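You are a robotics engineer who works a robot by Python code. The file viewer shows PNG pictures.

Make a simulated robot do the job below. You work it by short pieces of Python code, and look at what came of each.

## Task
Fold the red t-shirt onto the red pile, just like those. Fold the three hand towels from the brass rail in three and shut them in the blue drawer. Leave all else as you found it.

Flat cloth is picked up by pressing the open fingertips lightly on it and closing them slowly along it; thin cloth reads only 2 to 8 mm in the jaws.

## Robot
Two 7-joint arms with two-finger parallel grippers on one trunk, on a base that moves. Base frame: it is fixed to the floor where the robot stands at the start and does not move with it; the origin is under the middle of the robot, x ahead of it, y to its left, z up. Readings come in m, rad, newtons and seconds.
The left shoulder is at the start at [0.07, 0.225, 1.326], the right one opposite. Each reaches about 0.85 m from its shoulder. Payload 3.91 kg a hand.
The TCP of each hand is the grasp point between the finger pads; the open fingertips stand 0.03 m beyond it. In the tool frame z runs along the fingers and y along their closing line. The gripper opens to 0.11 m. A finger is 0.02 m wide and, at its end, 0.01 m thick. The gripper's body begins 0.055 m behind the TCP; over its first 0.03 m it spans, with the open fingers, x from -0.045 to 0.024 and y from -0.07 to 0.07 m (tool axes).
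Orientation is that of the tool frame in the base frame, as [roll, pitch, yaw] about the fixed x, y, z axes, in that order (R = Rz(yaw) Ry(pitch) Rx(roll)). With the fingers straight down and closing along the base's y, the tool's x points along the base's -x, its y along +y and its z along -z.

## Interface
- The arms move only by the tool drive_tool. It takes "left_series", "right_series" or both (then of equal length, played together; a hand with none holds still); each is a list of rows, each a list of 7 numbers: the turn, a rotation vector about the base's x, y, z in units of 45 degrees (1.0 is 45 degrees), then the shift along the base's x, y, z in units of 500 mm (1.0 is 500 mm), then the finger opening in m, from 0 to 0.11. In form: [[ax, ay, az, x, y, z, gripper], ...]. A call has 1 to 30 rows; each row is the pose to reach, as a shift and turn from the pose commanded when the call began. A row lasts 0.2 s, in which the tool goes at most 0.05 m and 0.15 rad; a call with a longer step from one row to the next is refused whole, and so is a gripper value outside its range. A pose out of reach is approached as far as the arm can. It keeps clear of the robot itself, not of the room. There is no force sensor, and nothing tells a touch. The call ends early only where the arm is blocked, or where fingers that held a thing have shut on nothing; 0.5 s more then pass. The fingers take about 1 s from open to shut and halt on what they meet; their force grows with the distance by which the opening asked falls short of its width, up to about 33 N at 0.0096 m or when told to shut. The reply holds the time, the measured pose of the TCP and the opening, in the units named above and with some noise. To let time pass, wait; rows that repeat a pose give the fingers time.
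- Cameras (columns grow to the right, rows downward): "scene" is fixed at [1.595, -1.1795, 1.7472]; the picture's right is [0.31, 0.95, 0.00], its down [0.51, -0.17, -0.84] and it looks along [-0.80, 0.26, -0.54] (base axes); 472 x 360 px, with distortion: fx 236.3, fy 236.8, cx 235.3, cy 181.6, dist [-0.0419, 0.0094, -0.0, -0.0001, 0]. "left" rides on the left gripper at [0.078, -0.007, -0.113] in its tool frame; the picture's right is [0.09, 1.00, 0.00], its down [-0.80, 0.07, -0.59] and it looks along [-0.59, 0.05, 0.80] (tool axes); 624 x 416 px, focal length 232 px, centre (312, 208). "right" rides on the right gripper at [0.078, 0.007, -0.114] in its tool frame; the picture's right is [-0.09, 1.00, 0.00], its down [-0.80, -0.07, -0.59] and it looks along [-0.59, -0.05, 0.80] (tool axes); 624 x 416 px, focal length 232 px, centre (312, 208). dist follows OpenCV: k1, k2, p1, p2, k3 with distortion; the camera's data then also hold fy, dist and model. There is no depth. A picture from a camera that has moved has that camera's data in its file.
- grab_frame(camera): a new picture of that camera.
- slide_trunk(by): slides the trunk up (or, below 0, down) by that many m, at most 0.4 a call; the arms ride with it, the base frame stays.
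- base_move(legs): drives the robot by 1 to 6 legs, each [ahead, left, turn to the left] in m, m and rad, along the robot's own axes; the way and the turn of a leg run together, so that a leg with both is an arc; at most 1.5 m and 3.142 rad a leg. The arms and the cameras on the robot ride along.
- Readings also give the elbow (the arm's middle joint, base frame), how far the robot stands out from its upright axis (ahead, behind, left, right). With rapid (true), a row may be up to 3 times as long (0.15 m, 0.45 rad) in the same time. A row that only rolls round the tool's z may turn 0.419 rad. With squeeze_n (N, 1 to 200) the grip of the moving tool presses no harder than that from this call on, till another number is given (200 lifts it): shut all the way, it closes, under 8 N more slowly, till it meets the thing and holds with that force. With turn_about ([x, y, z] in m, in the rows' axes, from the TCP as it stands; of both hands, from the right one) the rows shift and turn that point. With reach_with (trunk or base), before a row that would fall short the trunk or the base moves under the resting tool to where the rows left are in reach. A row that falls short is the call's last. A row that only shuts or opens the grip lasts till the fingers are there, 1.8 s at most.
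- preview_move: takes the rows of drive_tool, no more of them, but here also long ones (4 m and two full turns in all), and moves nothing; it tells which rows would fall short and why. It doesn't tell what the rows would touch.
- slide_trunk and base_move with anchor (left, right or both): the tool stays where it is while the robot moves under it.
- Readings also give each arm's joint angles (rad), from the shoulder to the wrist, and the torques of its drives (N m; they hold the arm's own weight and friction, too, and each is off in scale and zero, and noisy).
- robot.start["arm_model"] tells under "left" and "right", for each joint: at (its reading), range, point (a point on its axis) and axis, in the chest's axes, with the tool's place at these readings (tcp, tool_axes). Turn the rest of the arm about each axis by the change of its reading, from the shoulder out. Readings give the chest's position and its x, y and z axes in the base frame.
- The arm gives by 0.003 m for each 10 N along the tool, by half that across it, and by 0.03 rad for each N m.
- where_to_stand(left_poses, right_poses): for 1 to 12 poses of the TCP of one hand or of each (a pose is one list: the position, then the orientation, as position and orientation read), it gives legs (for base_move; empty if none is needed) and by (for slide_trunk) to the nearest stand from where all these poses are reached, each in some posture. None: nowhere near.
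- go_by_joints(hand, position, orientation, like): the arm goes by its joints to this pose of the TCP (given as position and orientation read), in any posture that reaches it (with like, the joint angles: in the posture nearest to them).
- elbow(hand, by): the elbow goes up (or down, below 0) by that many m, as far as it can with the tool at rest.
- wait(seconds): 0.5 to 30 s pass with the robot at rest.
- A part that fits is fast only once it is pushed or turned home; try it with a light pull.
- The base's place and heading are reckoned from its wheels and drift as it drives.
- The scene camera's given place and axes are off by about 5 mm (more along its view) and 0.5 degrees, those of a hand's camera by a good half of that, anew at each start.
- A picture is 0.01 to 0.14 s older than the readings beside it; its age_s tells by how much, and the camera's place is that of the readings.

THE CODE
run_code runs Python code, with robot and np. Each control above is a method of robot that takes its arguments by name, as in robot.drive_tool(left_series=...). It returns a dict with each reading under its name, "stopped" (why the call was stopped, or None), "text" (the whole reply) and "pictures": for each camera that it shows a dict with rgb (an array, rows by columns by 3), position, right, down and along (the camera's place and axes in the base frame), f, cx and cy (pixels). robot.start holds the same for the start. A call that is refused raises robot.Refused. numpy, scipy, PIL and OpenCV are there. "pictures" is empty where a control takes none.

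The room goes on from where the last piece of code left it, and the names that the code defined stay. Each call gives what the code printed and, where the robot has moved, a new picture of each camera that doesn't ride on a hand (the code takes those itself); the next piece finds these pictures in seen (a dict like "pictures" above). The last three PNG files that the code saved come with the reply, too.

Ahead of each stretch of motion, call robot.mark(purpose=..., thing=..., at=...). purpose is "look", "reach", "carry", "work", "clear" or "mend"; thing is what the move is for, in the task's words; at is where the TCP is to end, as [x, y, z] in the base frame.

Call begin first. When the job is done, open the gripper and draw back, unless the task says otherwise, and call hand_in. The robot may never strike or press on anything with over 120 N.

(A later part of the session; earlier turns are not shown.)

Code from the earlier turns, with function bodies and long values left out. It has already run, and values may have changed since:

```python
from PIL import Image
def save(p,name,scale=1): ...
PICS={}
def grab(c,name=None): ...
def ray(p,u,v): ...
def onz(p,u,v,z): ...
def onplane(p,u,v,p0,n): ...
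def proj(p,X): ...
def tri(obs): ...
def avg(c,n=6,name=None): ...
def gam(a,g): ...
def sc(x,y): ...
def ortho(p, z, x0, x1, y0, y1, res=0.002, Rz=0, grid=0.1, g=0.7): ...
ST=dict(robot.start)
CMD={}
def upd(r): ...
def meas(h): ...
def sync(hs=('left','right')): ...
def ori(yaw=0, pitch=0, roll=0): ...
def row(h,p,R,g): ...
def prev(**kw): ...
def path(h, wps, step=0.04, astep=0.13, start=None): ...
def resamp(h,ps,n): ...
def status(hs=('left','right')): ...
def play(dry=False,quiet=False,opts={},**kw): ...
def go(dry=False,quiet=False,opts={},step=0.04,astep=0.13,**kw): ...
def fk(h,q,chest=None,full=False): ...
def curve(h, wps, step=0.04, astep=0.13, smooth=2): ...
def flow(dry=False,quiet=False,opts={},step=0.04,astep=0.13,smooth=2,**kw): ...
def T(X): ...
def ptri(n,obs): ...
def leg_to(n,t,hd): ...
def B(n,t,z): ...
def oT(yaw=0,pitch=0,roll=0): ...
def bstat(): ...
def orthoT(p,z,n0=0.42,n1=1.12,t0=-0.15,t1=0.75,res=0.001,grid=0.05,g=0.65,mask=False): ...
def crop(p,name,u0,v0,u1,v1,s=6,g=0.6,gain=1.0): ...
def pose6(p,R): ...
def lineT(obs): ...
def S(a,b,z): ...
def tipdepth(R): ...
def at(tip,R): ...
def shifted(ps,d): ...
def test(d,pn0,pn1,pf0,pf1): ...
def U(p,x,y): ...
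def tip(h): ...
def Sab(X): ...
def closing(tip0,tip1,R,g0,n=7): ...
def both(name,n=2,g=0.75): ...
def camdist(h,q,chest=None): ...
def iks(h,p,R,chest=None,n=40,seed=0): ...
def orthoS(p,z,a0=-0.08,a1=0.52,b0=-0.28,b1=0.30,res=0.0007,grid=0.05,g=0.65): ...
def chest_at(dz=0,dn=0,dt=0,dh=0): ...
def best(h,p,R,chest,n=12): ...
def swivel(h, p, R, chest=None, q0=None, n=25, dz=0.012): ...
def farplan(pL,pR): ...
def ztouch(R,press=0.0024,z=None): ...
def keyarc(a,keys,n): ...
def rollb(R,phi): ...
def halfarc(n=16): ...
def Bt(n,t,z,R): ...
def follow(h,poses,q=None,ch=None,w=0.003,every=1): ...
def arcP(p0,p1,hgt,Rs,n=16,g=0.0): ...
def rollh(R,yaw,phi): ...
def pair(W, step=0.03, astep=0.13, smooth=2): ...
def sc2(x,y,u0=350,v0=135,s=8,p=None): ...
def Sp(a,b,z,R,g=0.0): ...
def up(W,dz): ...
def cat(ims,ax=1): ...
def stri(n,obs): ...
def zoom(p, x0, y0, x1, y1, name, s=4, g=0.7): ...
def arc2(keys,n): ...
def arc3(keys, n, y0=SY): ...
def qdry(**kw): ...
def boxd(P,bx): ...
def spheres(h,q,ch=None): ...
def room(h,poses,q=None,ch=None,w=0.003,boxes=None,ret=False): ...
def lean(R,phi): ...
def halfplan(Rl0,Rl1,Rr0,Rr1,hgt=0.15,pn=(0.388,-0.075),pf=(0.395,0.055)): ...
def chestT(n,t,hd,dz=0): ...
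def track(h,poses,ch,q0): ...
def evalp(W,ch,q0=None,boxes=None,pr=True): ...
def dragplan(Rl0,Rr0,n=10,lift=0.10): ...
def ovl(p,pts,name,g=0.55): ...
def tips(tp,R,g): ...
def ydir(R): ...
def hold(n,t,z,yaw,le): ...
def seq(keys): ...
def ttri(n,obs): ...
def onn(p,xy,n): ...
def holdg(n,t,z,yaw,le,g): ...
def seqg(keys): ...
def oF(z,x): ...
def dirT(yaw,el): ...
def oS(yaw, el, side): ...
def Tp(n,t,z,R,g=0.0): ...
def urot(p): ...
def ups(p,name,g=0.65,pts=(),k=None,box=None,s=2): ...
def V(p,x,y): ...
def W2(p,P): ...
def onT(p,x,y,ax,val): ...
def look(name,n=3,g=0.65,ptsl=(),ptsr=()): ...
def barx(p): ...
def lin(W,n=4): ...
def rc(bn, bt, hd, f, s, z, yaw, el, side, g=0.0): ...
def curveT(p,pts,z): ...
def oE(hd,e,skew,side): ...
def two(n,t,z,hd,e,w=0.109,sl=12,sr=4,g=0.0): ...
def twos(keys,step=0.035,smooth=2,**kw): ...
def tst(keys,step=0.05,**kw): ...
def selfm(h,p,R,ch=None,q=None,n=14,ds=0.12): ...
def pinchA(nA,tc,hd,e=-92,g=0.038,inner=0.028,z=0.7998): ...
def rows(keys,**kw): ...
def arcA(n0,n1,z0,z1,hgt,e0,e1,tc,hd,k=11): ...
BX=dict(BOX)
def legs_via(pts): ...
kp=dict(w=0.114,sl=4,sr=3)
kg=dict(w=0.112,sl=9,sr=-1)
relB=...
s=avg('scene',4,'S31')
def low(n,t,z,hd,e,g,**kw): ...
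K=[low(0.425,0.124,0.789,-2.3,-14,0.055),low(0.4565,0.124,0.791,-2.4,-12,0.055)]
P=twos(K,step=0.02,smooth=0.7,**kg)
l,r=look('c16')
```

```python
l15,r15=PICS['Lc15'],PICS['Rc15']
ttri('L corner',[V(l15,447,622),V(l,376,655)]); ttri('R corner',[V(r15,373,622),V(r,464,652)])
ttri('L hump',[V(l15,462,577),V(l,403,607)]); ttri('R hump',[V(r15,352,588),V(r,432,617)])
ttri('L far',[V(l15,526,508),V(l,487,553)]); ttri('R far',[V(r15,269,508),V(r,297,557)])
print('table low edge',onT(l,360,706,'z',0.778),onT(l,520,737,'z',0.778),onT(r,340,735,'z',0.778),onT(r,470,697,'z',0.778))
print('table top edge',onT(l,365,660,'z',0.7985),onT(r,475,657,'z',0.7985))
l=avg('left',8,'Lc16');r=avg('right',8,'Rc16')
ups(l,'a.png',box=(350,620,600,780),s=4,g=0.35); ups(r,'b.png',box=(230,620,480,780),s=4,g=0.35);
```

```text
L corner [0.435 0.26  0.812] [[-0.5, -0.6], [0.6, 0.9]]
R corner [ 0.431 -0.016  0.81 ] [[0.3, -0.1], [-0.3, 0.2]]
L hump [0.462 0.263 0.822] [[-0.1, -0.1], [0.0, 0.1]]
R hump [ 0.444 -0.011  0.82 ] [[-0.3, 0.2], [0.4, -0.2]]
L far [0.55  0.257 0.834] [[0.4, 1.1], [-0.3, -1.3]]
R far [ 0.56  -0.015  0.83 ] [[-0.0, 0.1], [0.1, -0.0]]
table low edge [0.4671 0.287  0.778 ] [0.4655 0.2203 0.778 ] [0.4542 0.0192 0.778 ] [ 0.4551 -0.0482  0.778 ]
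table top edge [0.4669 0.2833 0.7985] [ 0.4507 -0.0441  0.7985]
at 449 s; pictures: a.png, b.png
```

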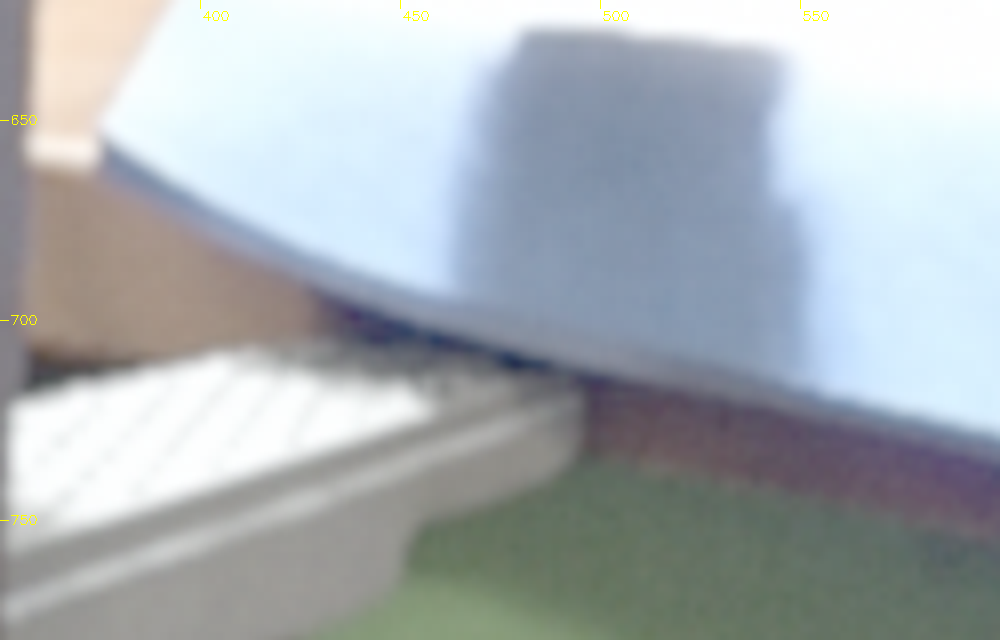

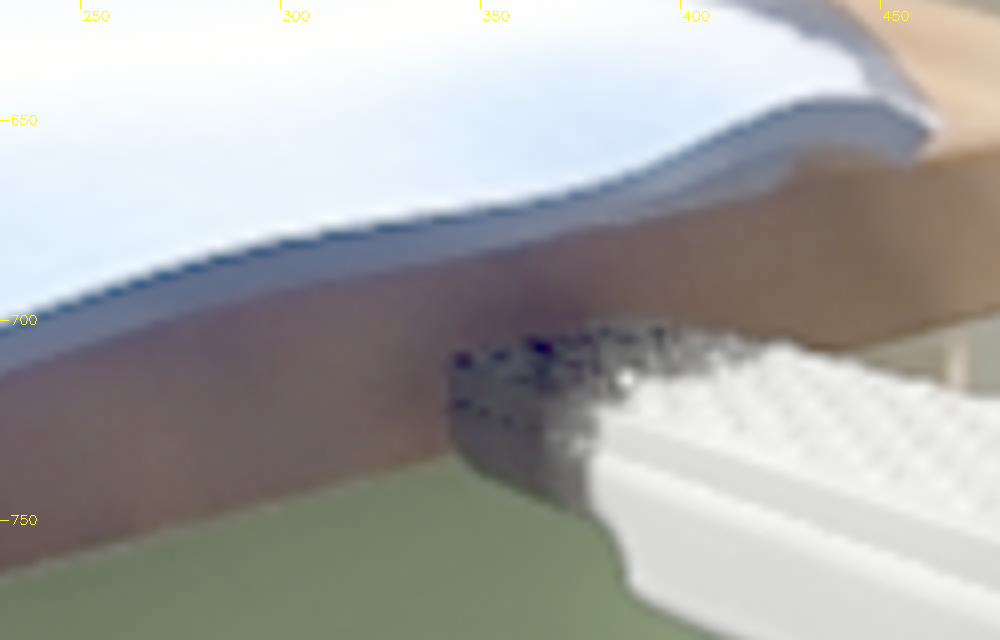

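```python
K=[low(0.4575,0.1235,0.802,-2.5,-12,0.046),low(0.459,0.1235,0.8135,-2.5,-12,0.038),low(0.4645,0.1235,0.8145,-2.6,-12,0.036),low(0.4705,0.1235,0.8145,-2.8,-12,0.034)]
P=rows(K,**kg); print(qdry(**P))
robot.mark(purpose='reach',thing='blue hand towel',at=[float(x) for x in P['left'][-1][0]])
play(**P)
l,r=look('c17',n=5)
ups(l,'a.png',box=(350,480,832,800),s=2,g=0.5); ups(r,'b.png',box=(0,480,482,800),s=2,g=0.45);
```

```text
every row is in reach
left p [0.3069 0.4092 0.8372] err mm [ 0.4 -0.2 -0.1] ang [-0.004 -0.002 -0.005] gap 0.0328 elb [-0.157, 0.35, 1.097] 
    q [-0.602, 0.323, -0.426, 1.635, 0.239, 0.386, 1.751] tau [-0.72, 1.05, -0.35, 9.26, 0.42, 0.75, -0.13]
right p [0.3923 0.199  0.8371] err mm [-0.1  1.  -0.3] ang [ 0.002  0.    -0.   ] gap 0.0355 elb [0.166, -0.126, 1.065] 
    q [-0.401, 0.175, -0.953, 1.412, 1.166, 0.223, 1.953] tau [-0.93, -2.98, -2.1, 6.98, 0.78, 1.22, 0.01]
t 451.5 base [0.0664, 0.1215, 0.526] chest [0.0666, 0.1196, 1.344] out [0.39, 0.26, 0.39, 0.34]
at 452 s; pictures: scene, a.png, b.png
```

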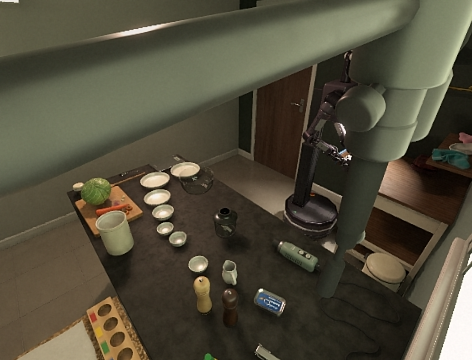

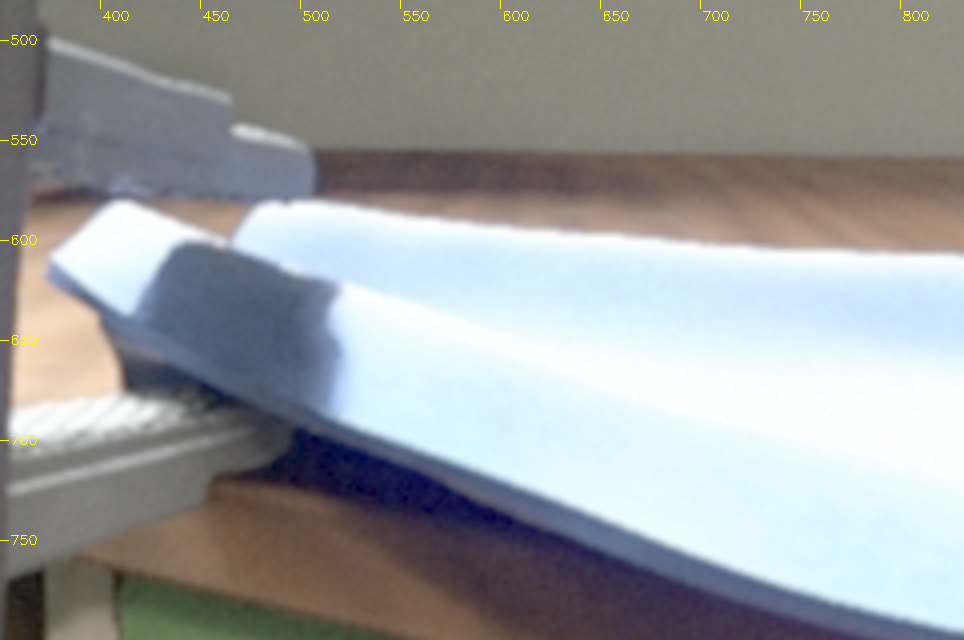

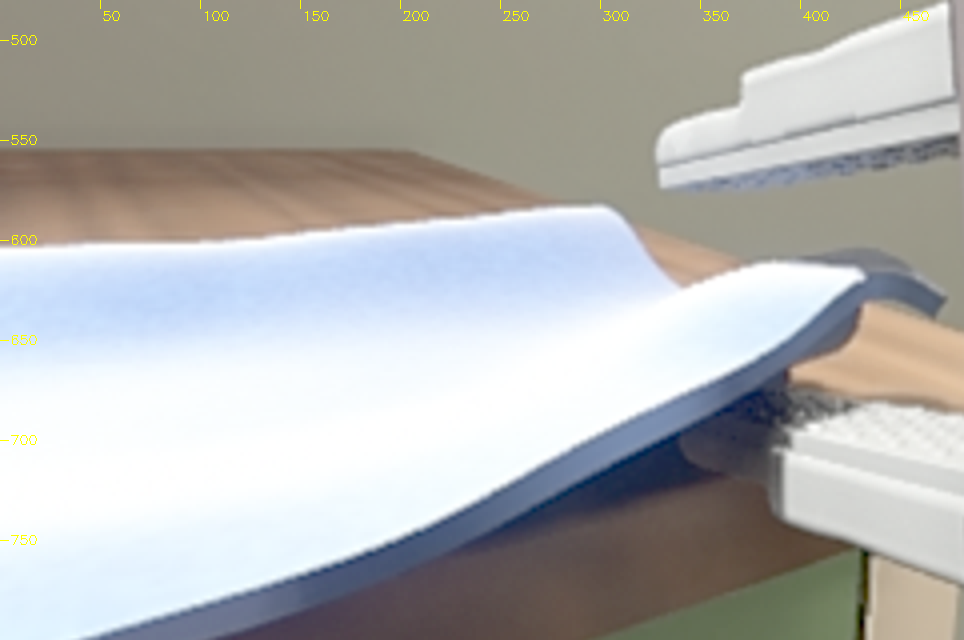

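```python
K=[low(0.471,0.1235,0.8145,-2.8,-12,g) for g in (0.026,0.018,0.011)]
K.append(K[-1][:5]+(dict(g=0.0),))
P=rows(K,**kg)
robot.mark(purpose='reach',thing='blue hand towel',at=[float(x) for x in P['left'][-1][0]])
play(**P,opts=dict(squeeze_n=20))
l,r=look('c18',n=5); print(ST['left_finger_gap'],ST['right_finger_gap'])
ups(l,'a.png',box=(350,480,832,800),s=2,g=0.5); ups(r,'b.png',box=(0,480,482,800),s=2,g=0.45);
```

```text
left p [0.3048 0.4081 0.8256] err mm [ 0.  -0.5 -0.4] ang [-0.001  0.004  0.002] gap 0.0075 elb [-0.152, 0.352, 1.094] 
    q [-0.579, 0.321, -0.45, 1.587, 0.269, 0.407, 1.765] tau [-0.18, -0.32, -0.31, 8.73, 0.53, 0.88, -0.08]
right p [0.3907 0.1979 0.8265] err mm [0.  0.7 0.4] ang [-0.     0.002  0.003] gap 0.0074 elb [0.164, -0.12, 1.065] 
    q [-0.396, 0.155, -0.942, 1.36, 1.159, 0.246, 1.979] tau [-0.63, -3.47, -1.9, 6.43, 0.87, 1.27, 0.0]
t 453.6 base [0.0664, 0.1215, 0.526] chest [0.0667, 0.1197, 1.3445] out [0.38, 0.26, 0.38, 0.33]
0.0075 0.0074
at 454 s; pictures: scene, a.png, b.png
```

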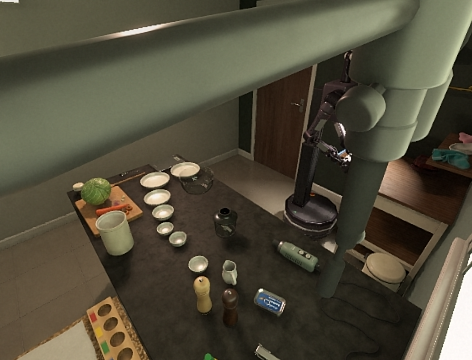

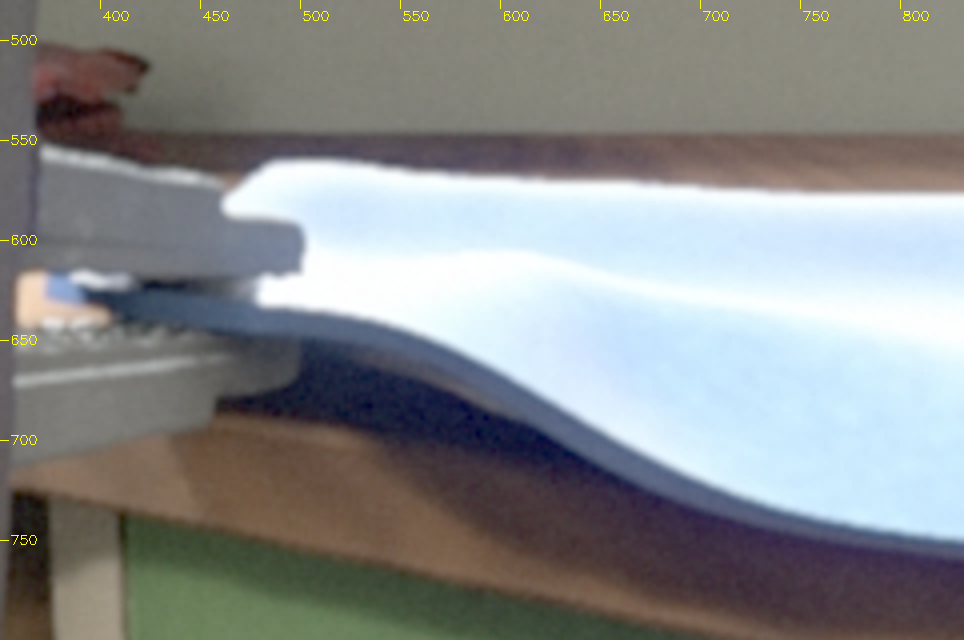

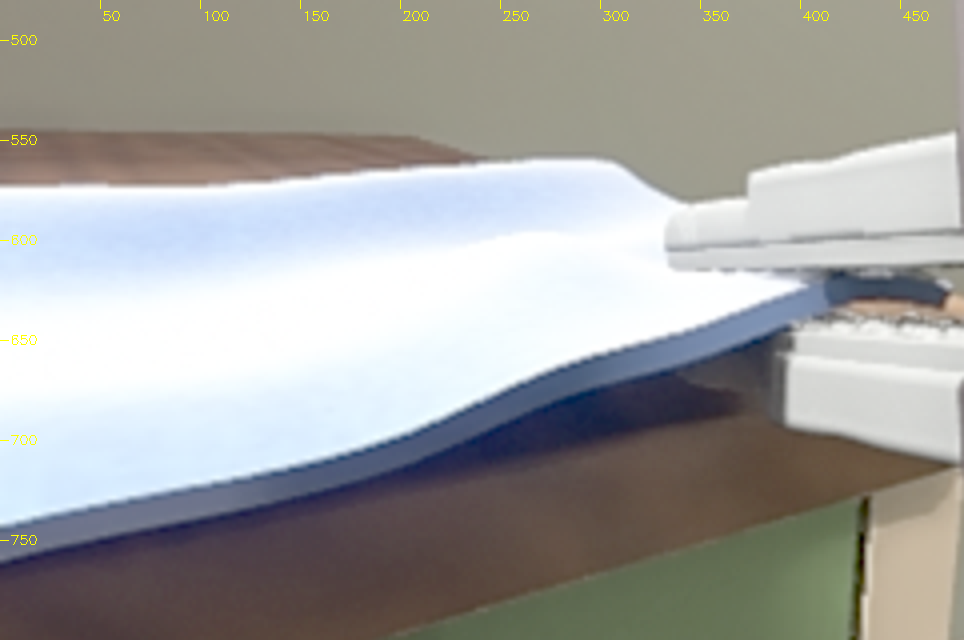

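```python
P=tst([(0.471,0.1235,0.845,-2.5,-17),(0.476,0.124,0.885,-1,-27)],step=0.022,smooth=1,**kg)
robot.mark(purpose='carry',thing='blue hand towel',at=[float(x) for x in P['left'][-1][0]])
play(**P)
l,r=look('c19')
```

```text
4 every row is in reach
left p [0.3071 0.4081 0.8991] err mm [-0.3 -1.3  0.6] ang [-0.001 -0.     0.   ] gap 0.0075 elb [-0.189, 0.358, 1.123] 
    q [-0.724, 0.401, -0.4, 2.04, 0.244, -0.138, 1.756] tau [-1.1, 1.34, -0.02, 10.2, 0.25, 0.71, -0.1]
right p [0.3997 0.2012 0.8991] err mm [-0.2  0.4  0.5] ang [-0.    -0.002  0.005] gap 0.0074 elb [0.177, -0.171, 1.08] 
    q [-0.464, 0.33, -0.965, 1.897, 1.1, -0.195, 1.653] tau [-0.85, -2.12, -1.17, 7.78, 0.31, 1.2, -0.01]
t 455.0 base [0.0664, 0.1215, 0.526] chest [0.0668, 0.1192, 1.3439] out [0.39, 0.26, 0.41, 0.38]
at 455 s; pictures: scene, a.png, b.png
```

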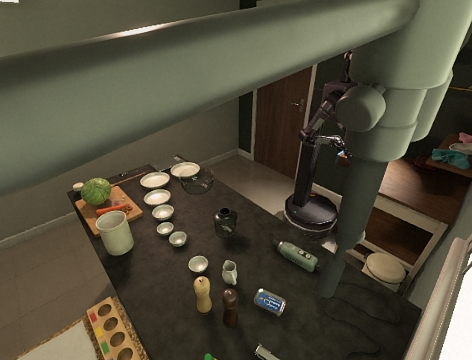

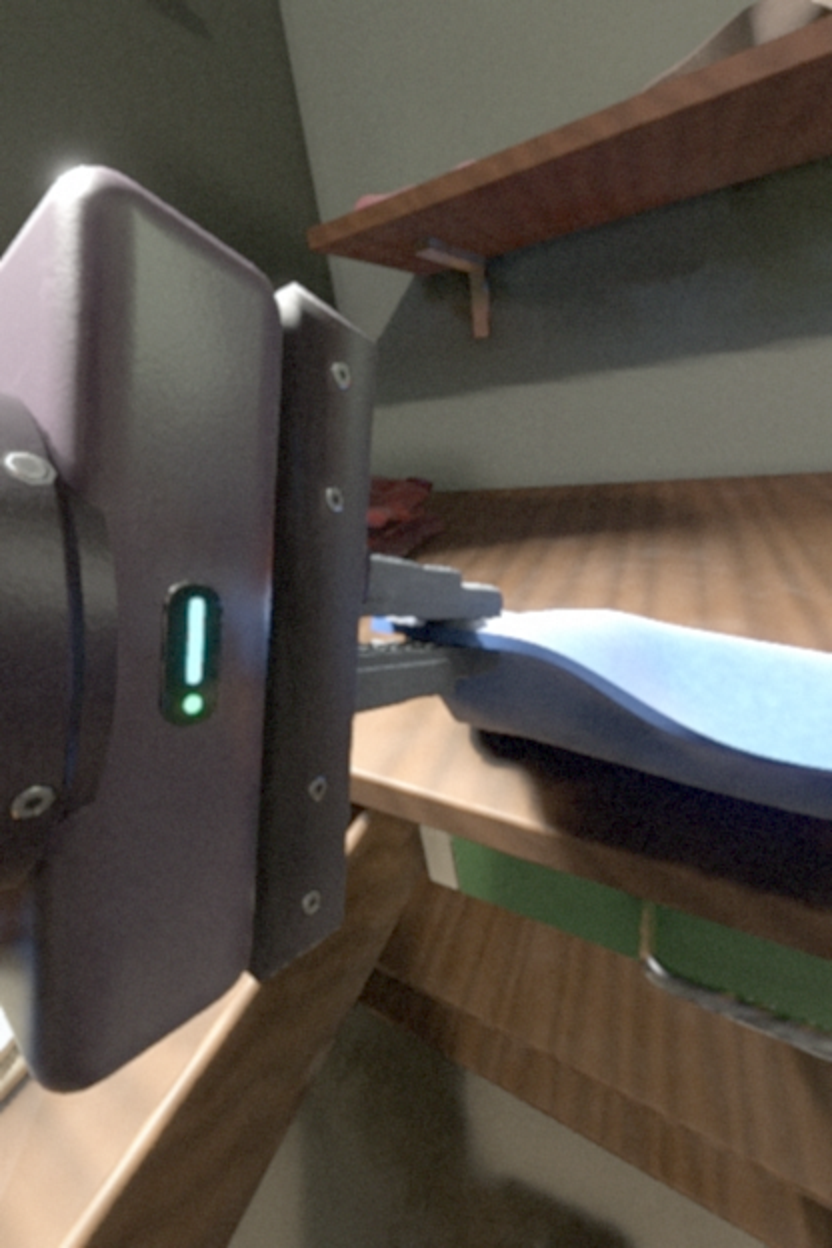

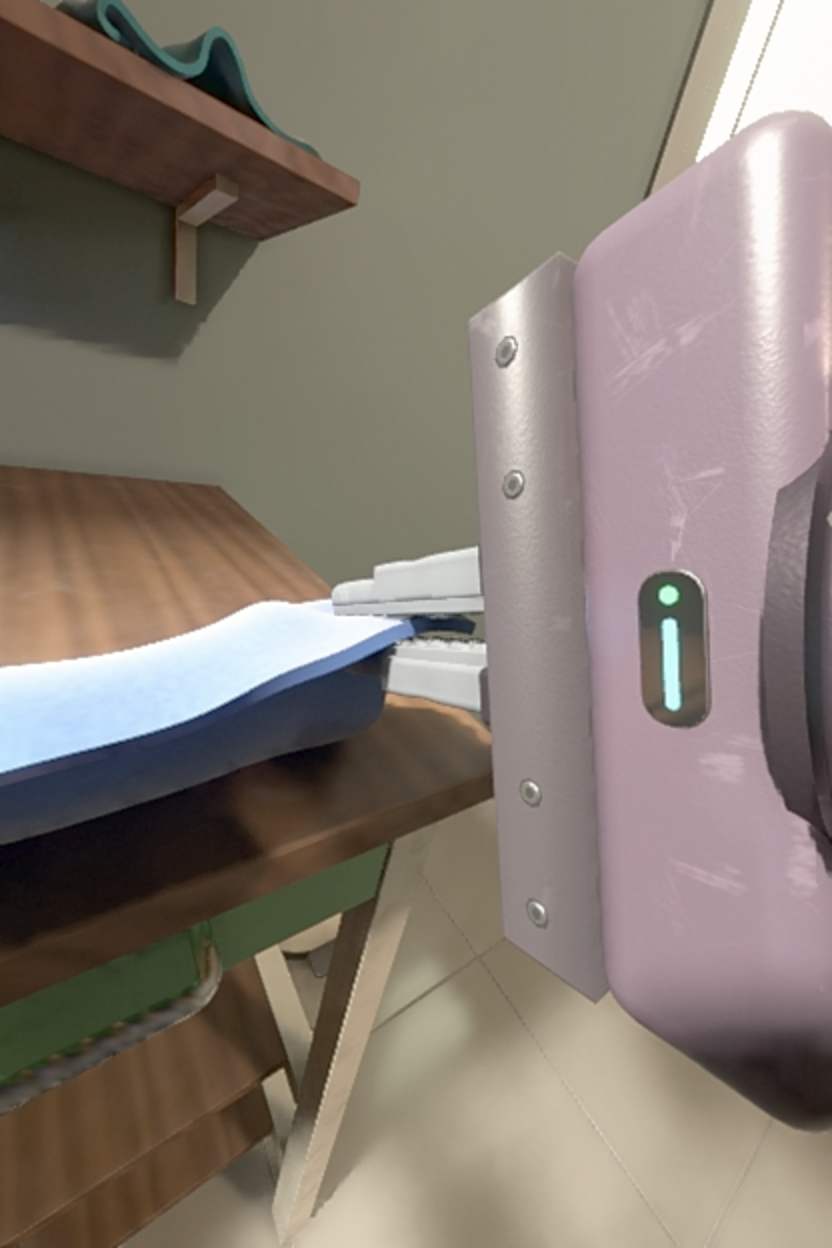

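```python
P=tst([(0.495,0.127,0.93,4,-39),(0.52,0.129,0.968,10,-49),(0.535,0.13,0.985,14,-54)],step=0.03,**kg)
for h in P: room(h,P[h],boxes=BX)
robot.mark(purpose='carry',thing='blue hand towel',at=[float(x) for x in P['left'][-1][0]])
play(**P)
if min(ST['left_finger_gap'],ST['right_finger_gap'])>0.006:
    robot.mark(purpose='carry',thing='blue hand towel',at=[float(x) for x in B(0.175,0.47,1.01)])
    r=robot.base_move(legs=[leg_to(0.2,0.06,76)]); upd(r); sync(); print(r['stopped']); bstat(); status()
l,r=look('c20')
```

```text
6 every row is in reach
left {}
right {}
left p [0.3427 0.4224 1.0088] err mm [-0.3 -1.2 -0.2] ang [-0.002  0.002 -0.   ] gap 0.0074 elb [-0.067, 0.407, 1.061] 
    q [-0.195, 0.354, -0.763, 2.323, 1.178, -1.239, 1.29] tau [3.61, -0.9, 0.91, 8.95, -0.3, 0.28, -0.09]
right p [0.4863 0.2475 1.009 ] err mm [-0.1  1.3 -0.3] ang [ 0.001 -0.001  0.004] gap 0.0074 elb [0.273, -0.097, 1.051] 
    q [-0.047, 0.265, -0.778, 2.19, 1.185, -1.309, 1.023] tau [6.48, -1.74, 2.47, 8.23, -0.6, 0.72, -0.03]
t 457.1 base [0.0665, 0.1215, 0.528] chest [0.0684, 0.1203, 1.3446] out [0.46, 0.26, 0.39, 0.36]
None
base T [0.2001 0.0561 0.    ] 75.32490992740713
left T [0.1764 0.4685 1.0082] elbow T [-0.1003  0.1659  1.061 ]
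right T [0.4023 0.4473 1.0083] elbow T [0.4969 0.0529 1.051 ]
left p [-0.0381  0.4992  1.0082] err mm [0. 0. 0.] ang [0. 0. 0.] gap 0.0074 elb [-0.161, 0.108, 1.061] 
    q [-0.19, 0.354, -0.761, 2.32, 1.176, -1.244, 1.288] tau [4.12, -1.32, 1.66, 9.02, -0.23, 0.36, -0.02]
right p [0.1756 0.5754 1.0083] err mm [0. 0. 0.] ang [0. 0. 0.] gap 0.0074 elb [0.428, 0.258, 1.051] 
    q [-0.045, 0.265, -0.777, 2.185, 1.185, -1.312, 1.026] tau [6.37, -2.33, 2.8, 8.15, -0.65, 0.7, -0.12]
t 460.7 base [0.1576, 0.1354, 1.751] chest [0.1548, 0.1384, 1.3446] out [0.46, 0.26, 0.39, 0.36]
at 462 s; pictures: scene, a.png, b.png
```

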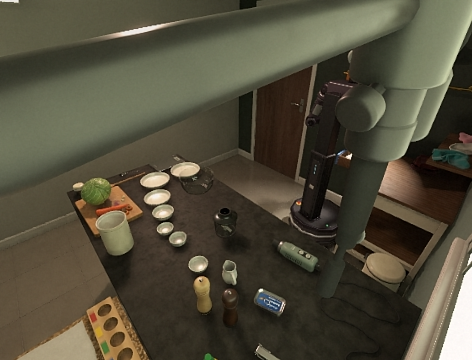

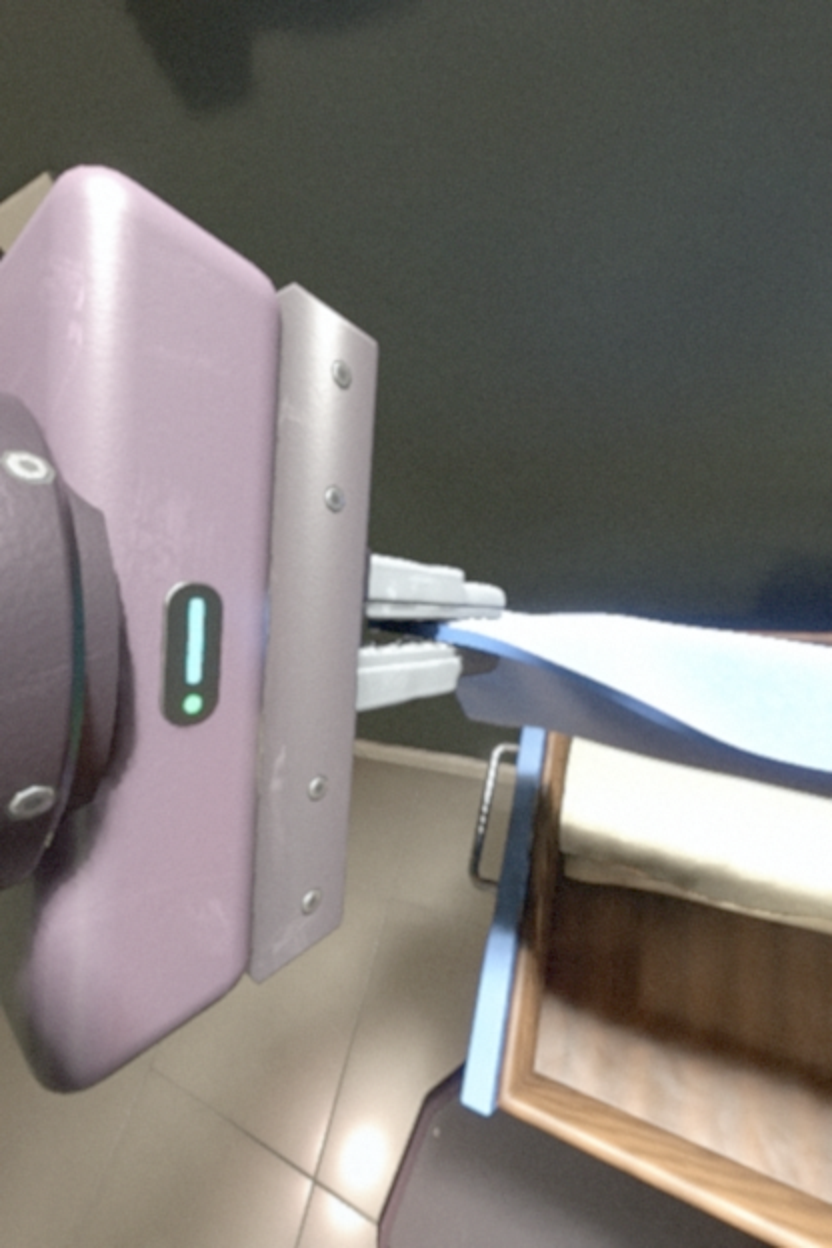

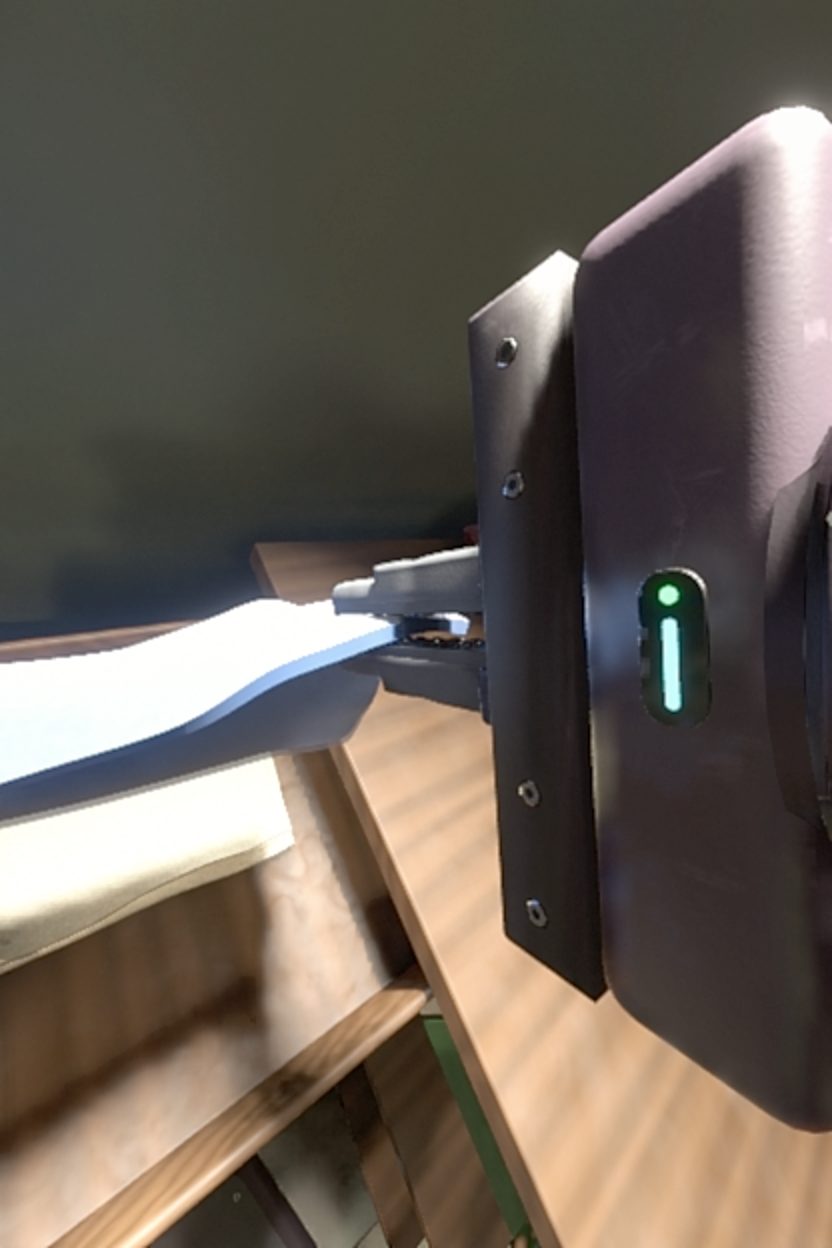

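```python
l2,r2=PICS['Lb2'],PICS['Rb2']
print('blue corner now/before',onT(l,461,1104,'z',0.776),onT(l2,454,1102,'z',0.776))
print('blue inner now/before',onT(l,548,728,'z',0.776),onT(l2,543,746,'z',0.776))
print('table corner',onT(r,257,543,'z',0.8),onT(r2,252,544,'z',0.8))
print('table edge',onT(r,343,744,'z',0.8),onT(r,552,1245,'z',0.8),onT(r2,322,716,'z',0.80),onT(r2,545,1245,'z',0.80))
print('beige near',onT(l,563,876,'z',0.685),onT(l,830,928,'z',0.685),onT(r,296,844,'z',0.685))
for z in (0.87,0.88,0.89): print('towel corners',z,onT(l,467,720,'z',z),onT(r,335,745,'z',z))
print(T(tip('left')),T(tip('right')))
lb,rb=PICS['Lb6'],PICS['Rb6']
ttri('beige near top L',[V(lb,493,697),V(PICS['Lc13'],52,233)]);ttri('beige far L',[V(lb,528,530),V(PICS['Lc13'],155,152)])
```

```text
blue corner now/before [0.1504 0.321  0.776 ] [0.1457 0.3214 0.776 ]
blue inner now/before [0.1767 0.5359 0.776 ] [0.17   0.5229 0.776 ]
table corner [0.4892 0.6724 0.8   ] [0.4795 0.6764 0.8   ]
table edge [0.479  0.4734 0.8   ] [0.4623 0.2023 0.8   ] [0.472  0.5033 0.8   ] [0.463  0.2079 0.8   ]
beige near [0.1847 0.4509 0.685 ] [0.3502 0.4544 0.685 ] [0.461  0.4383 0.685 ]
towel corners 0.87 [0.1456 0.4974 0.87  ] [0.4369 0.4564 0.87  ]
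towel corners 0.88 [0.1491 0.4932 0.88  ] [0.4318 0.4538 0.88  ]
towel corners 0.89 [0.1525 0.4891 0.89  ] [0.4266 0.4511 0.89  ]
[0.1828 0.4853 0.9841] [0.4045 0.4648 0.984 ]
beige near top L [0.177 0.467 0.685] [[0.8, 0.5], [-0.6, 0.5]]
beige far L [0.179 0.604 0.687] [[2.8, 0.8], [-0.7, 2.0]]
at 462 s; pictures: none, as the robot has not moved
```

```python
kg=dict(w=0.110,sl=10,sr=-4)
HD=86.8
P1=twos([(0.316,0.548,0.962,86,-62),(0.328,0.583,0.922,HD,-70)],step=0.03,**kg)
sv={h:list(CMD[h]) for h in CMD}
for h in P1: CMD[h]=list(P1[h][-1])
P2=twos([(0.328,0.584,0.905,HD,-72),(0.336,0.585,0.885,HD,-73),(0.336,0.586,0.835,HD,-74)],step=0.016,smooth=0.6,**kg)
CMD.update(sv)
P={h:P1[h]+P2[h] for h in P1}; print(qdry(**P))
BX['table']=((0.472,-0.097,0.66),(1.085,0.69,0.8))
for h in P: room(h,P[h],boxes=BX)
robot.mark(purpose='carry',thing='blue hand towel',at=[float(x) for x in P['left'][-1][0]])
play(**P)
l,r=look('c21')
```

```text
every row is in reach
left {'wall': (0.034, 'hand', 10)}
right {'wall': (0.049, 'hand', 10)}
left p [-0.0473  0.6227  0.8638] err mm [-0.2 -0.   0.4] ang [ 0.001  0.    -0.002] gap 0.0074 elb [-0.038, 0.201, 1.049] 
    q [0.031, -0.147, -0.169, 1.569, 0.255, -1.29, 1.641] tau [7.42, -5.51, -2.11, 10.44, -0.26, 0.02, -0.08]
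right p [0.1602 0.705  0.8639] err mm [ 0.1 -0.5  0.1] ang [-0.001 -0.004  0.001] gap 0.0074 elb [0.305, 0.325, 1.0609] 
    q [0.241, -0.127, -0.311, 1.328, 0.56, -1.285, 1.143] tau [13.82, -3.71, -1.17, 9.11, -0.01, 0.12, -0.11]
t 466.1 base [0.1576, 0.1354, 1.751] chest [0.1544, 0.1404, 1.3445] out [0.6, 0.26, 0.29, 0.29]
at 467 s; pictures: scene, a.png, b.png
```

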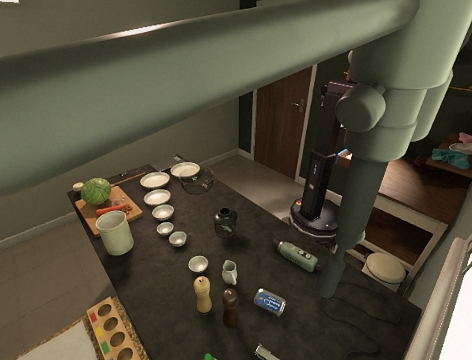

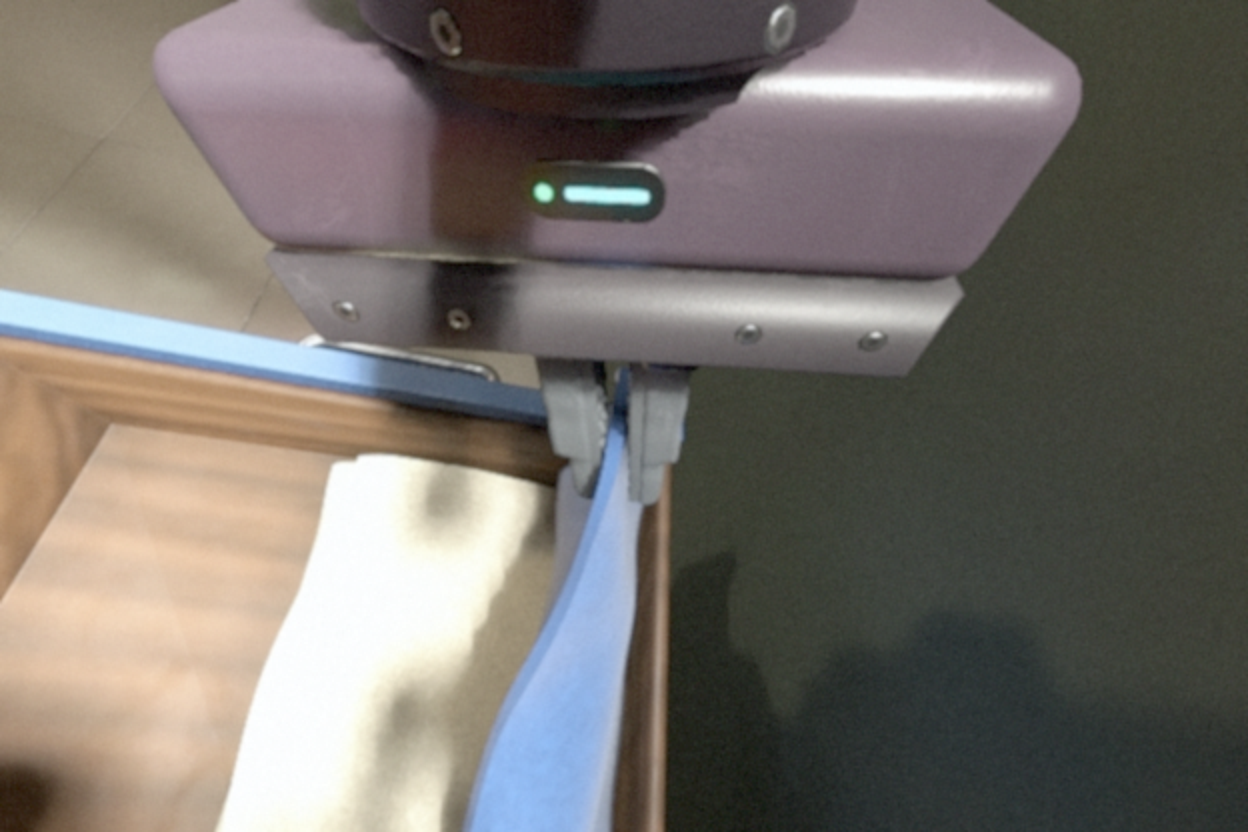

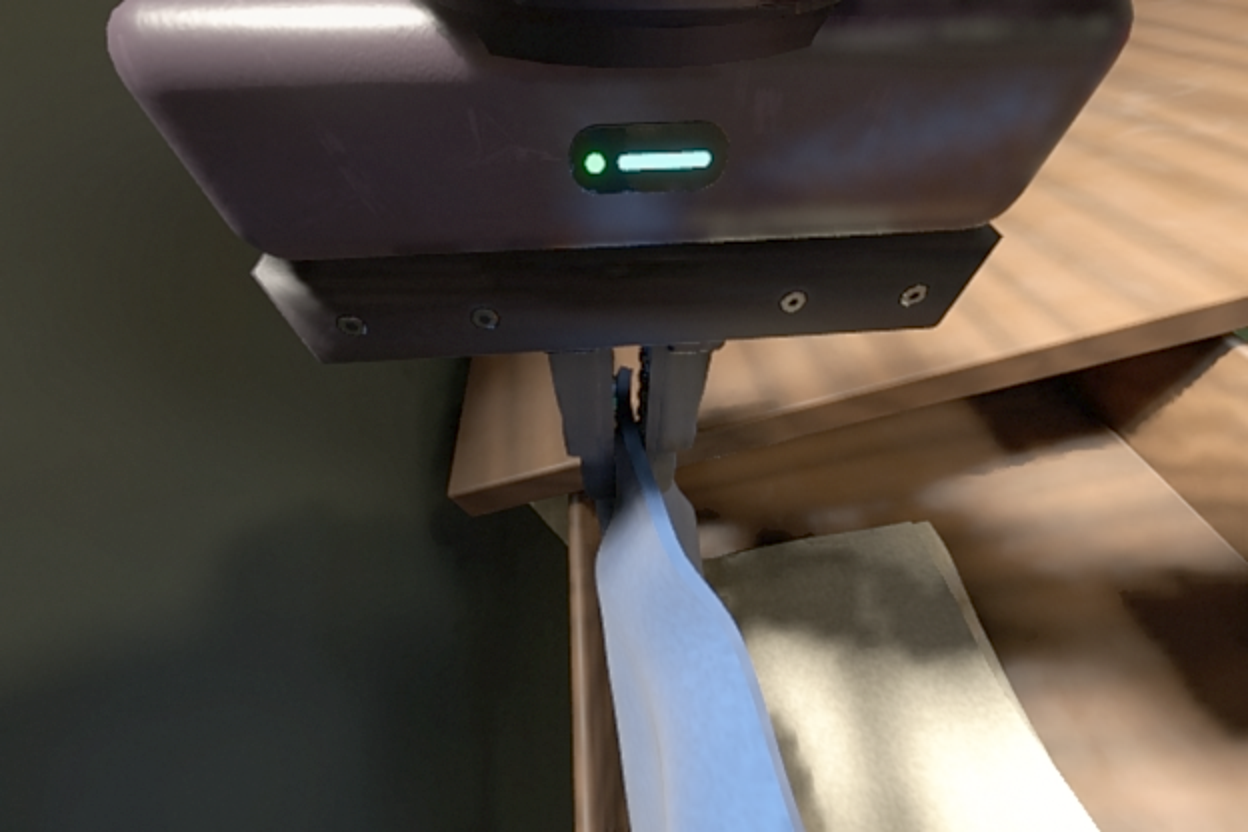

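```python
P=tst([(0.336,0.589,0.812,HD,-74),(0.335,0.572,0.792,HD,-73),(0.333,0.535,0.765,HD,-73),(0.331,0.497,0.746,HD,-73)],step=0.022,smooth=1,**kg)
BX['table']=((0.479,-0.097,0.66),(1.085,0.69,0.8))
for h in P: room(h,P[h],boxes=BX)
robot.mark(purpose='carry',thing='blue hand towel',at=[float(x) for x in P['left'][-1][0]])
play(**P)
l,r=look('c22')
```

```text
7 every row is in reach
left {'wall': (0.033, 'hand', 0), 'front': (0.03, 'hand', 6)}
right {'wall': (0.048, 'hand', 0), 'table': (0.025, 'hand', 6)}
left p [-0.0142  0.5388  0.7749] err mm [-0.4 -0.7  0.6] ang [-0.001  0.003 -0.001] gap 0.0074 elb [-0.028, 0.128, 1.05] 
    q [-0.215, -0.129, -0.222, 1.545, 0.213, -1.011, 1.705] tau [5.48, -5.74, -1.96, 9.67, -0.27, 0.1, -0.08]
right p [0.1934 0.621  0.7759] err mm [ 0.  -1.3  1.3] ang [-0.    -0.001  0.001] gap 0.0074 elb [0.324, 0.241, 1.047] 
    q [-0.054, -0.119, -0.243, 1.408, 0.417, -1.045, 1.203] tau [9.73, -3.71, -1.8, 8.44, -0.02, 0.08, -0.06]
t 469.0 base [0.1576, 0.1354, 1.751] chest [0.155, 0.1383, 1.3445] out [0.51, 0.26, 0.29, 0.29]
at 469 s; pictures: scene, a.png, b.png
```

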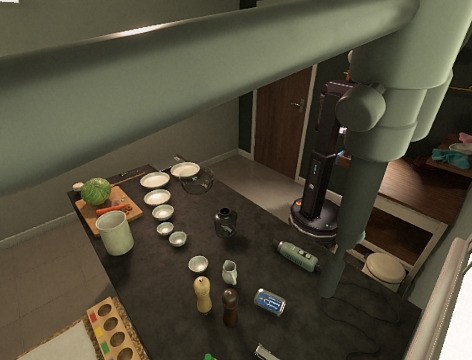

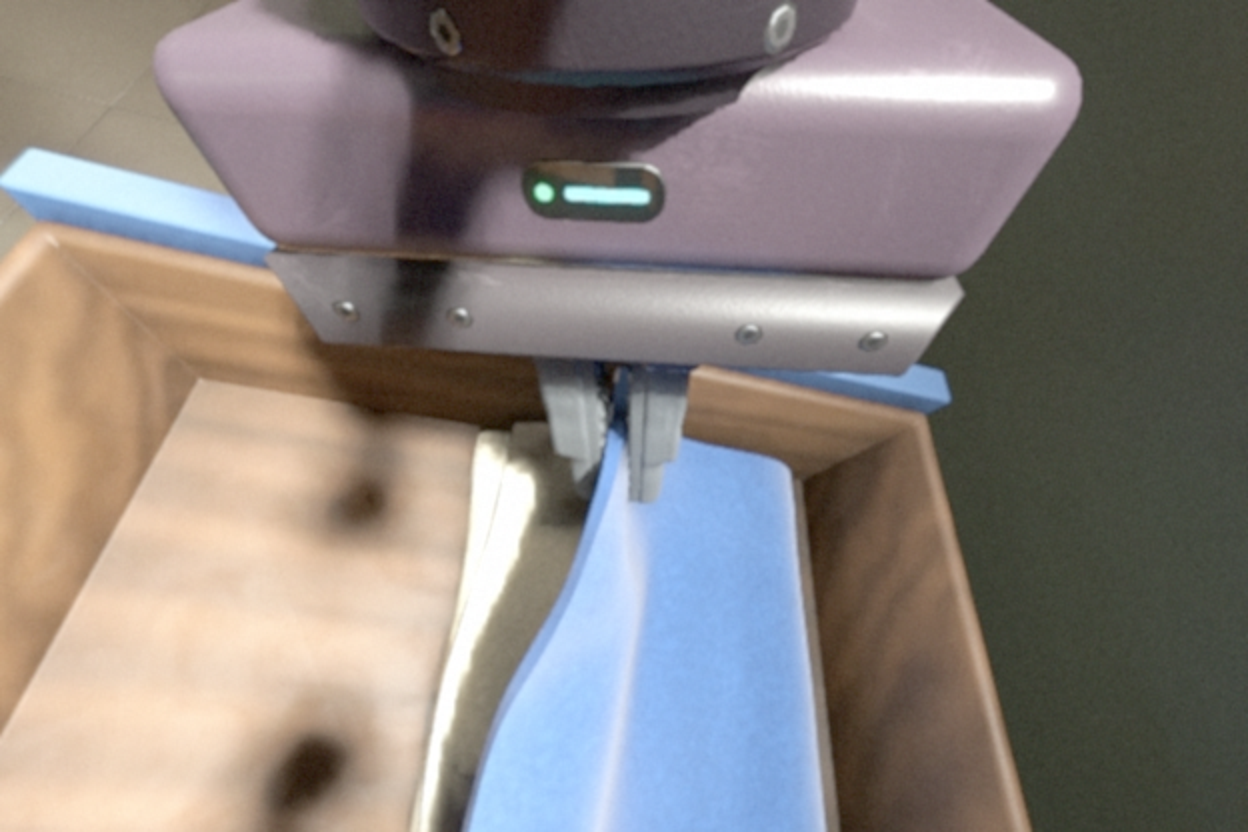

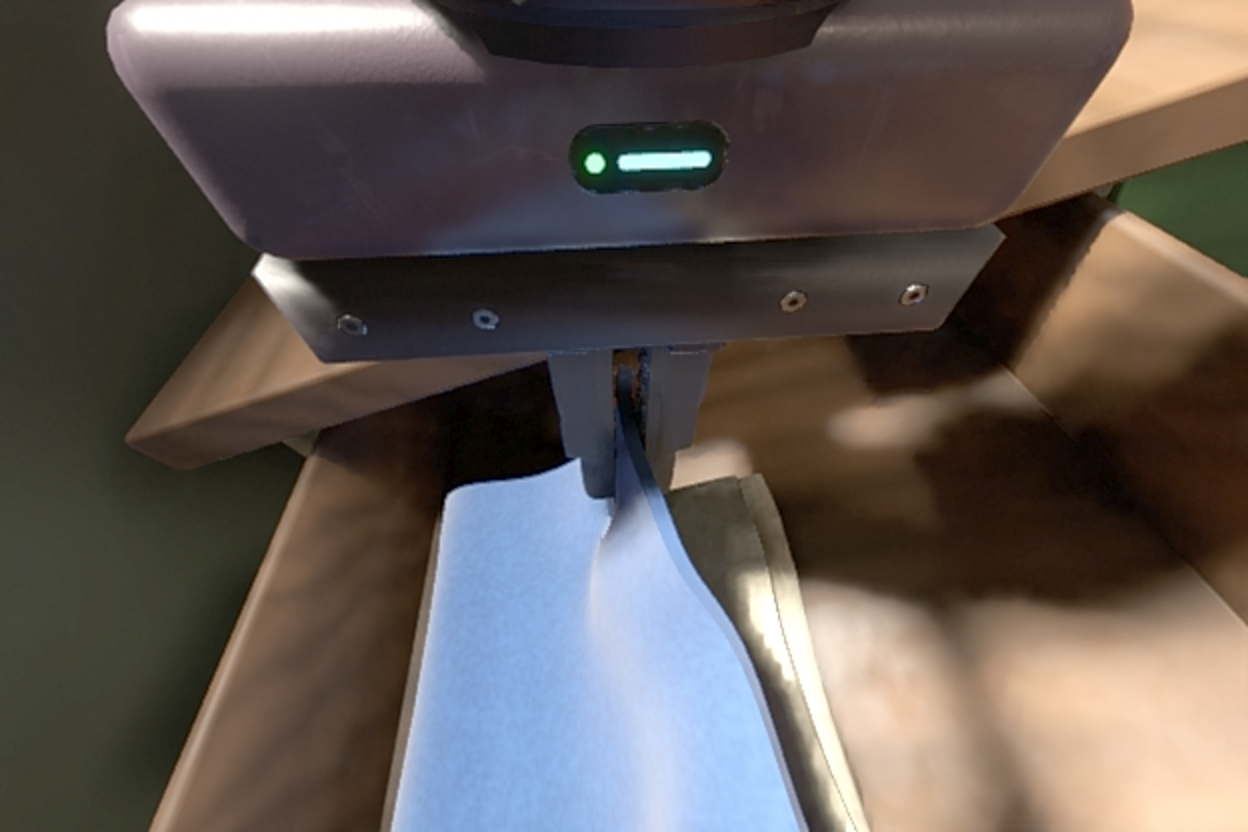

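```python
P=tst([(0.3305,0.488,0.746,HD,-72,dict(g=0.016)),(0.330,0.476,0.748,HD,-71,dict(g=0.036)),(0.329,0.462,0.753,HD,-70,dict(g=0.042)),(0.328,0.437,0.772,HD,-68,dict(g=0.042)),(0.326,0.425,0.84,85,-56,dict(g=0.036))],step=0.014,smooth=0.6,**kg)
for h in P: room(h,P[h],boxes=BX)
robot.mark(purpose='clear',thing='blue hand towel',at=[float(x) for x in P['left'][-1][0]])
play(**P,opts=dict(squeeze_n=200))
l,r=look('c23')
```

```text
11 every row is in reach
left {'front': (0.029, 'hand', 0), 'sideN': (0.064, 'hand', 3)}
right {'table': (0.024, 'hand', 0), 'sideN': (0.06, 'hand', 2)}
left p [0.013  0.4679 0.8656] err mm [-0.2 -0.1  1.1] ang [-0.002 -0.001 -0.   ] gap 0.0358 elb [-0.065, 0.021, 1.081] 
    q [-0.555, 0.075, -0.538, 1.998, 0.553, -0.777, 1.588] tau [0.68, -4.65, -2.68, 9.58, -0.23, 0.3, -0.11]
right p [0.2232 0.544  0.8652] err mm [ 0.2 -0.1  0.4] ang [-0.004 -0.004  0.002] gap 0.0357 elb [0.368, 0.109, 1.077] 
    q [-0.531, -0.051, -0.286, 1.991, 0.393, -0.843, 1.21] tau [2.43, -2.4, -2.19, 8.65, -0.33, 0.67, 0.0]
t 472.3 base [0.1576, 0.1354, 1.751] chest [0.1551, 0.1375, 1.3447] out [0.43, 0.26, 0.31, 0.28]
at 472 s; pictures: scene, a.png, b.png
```

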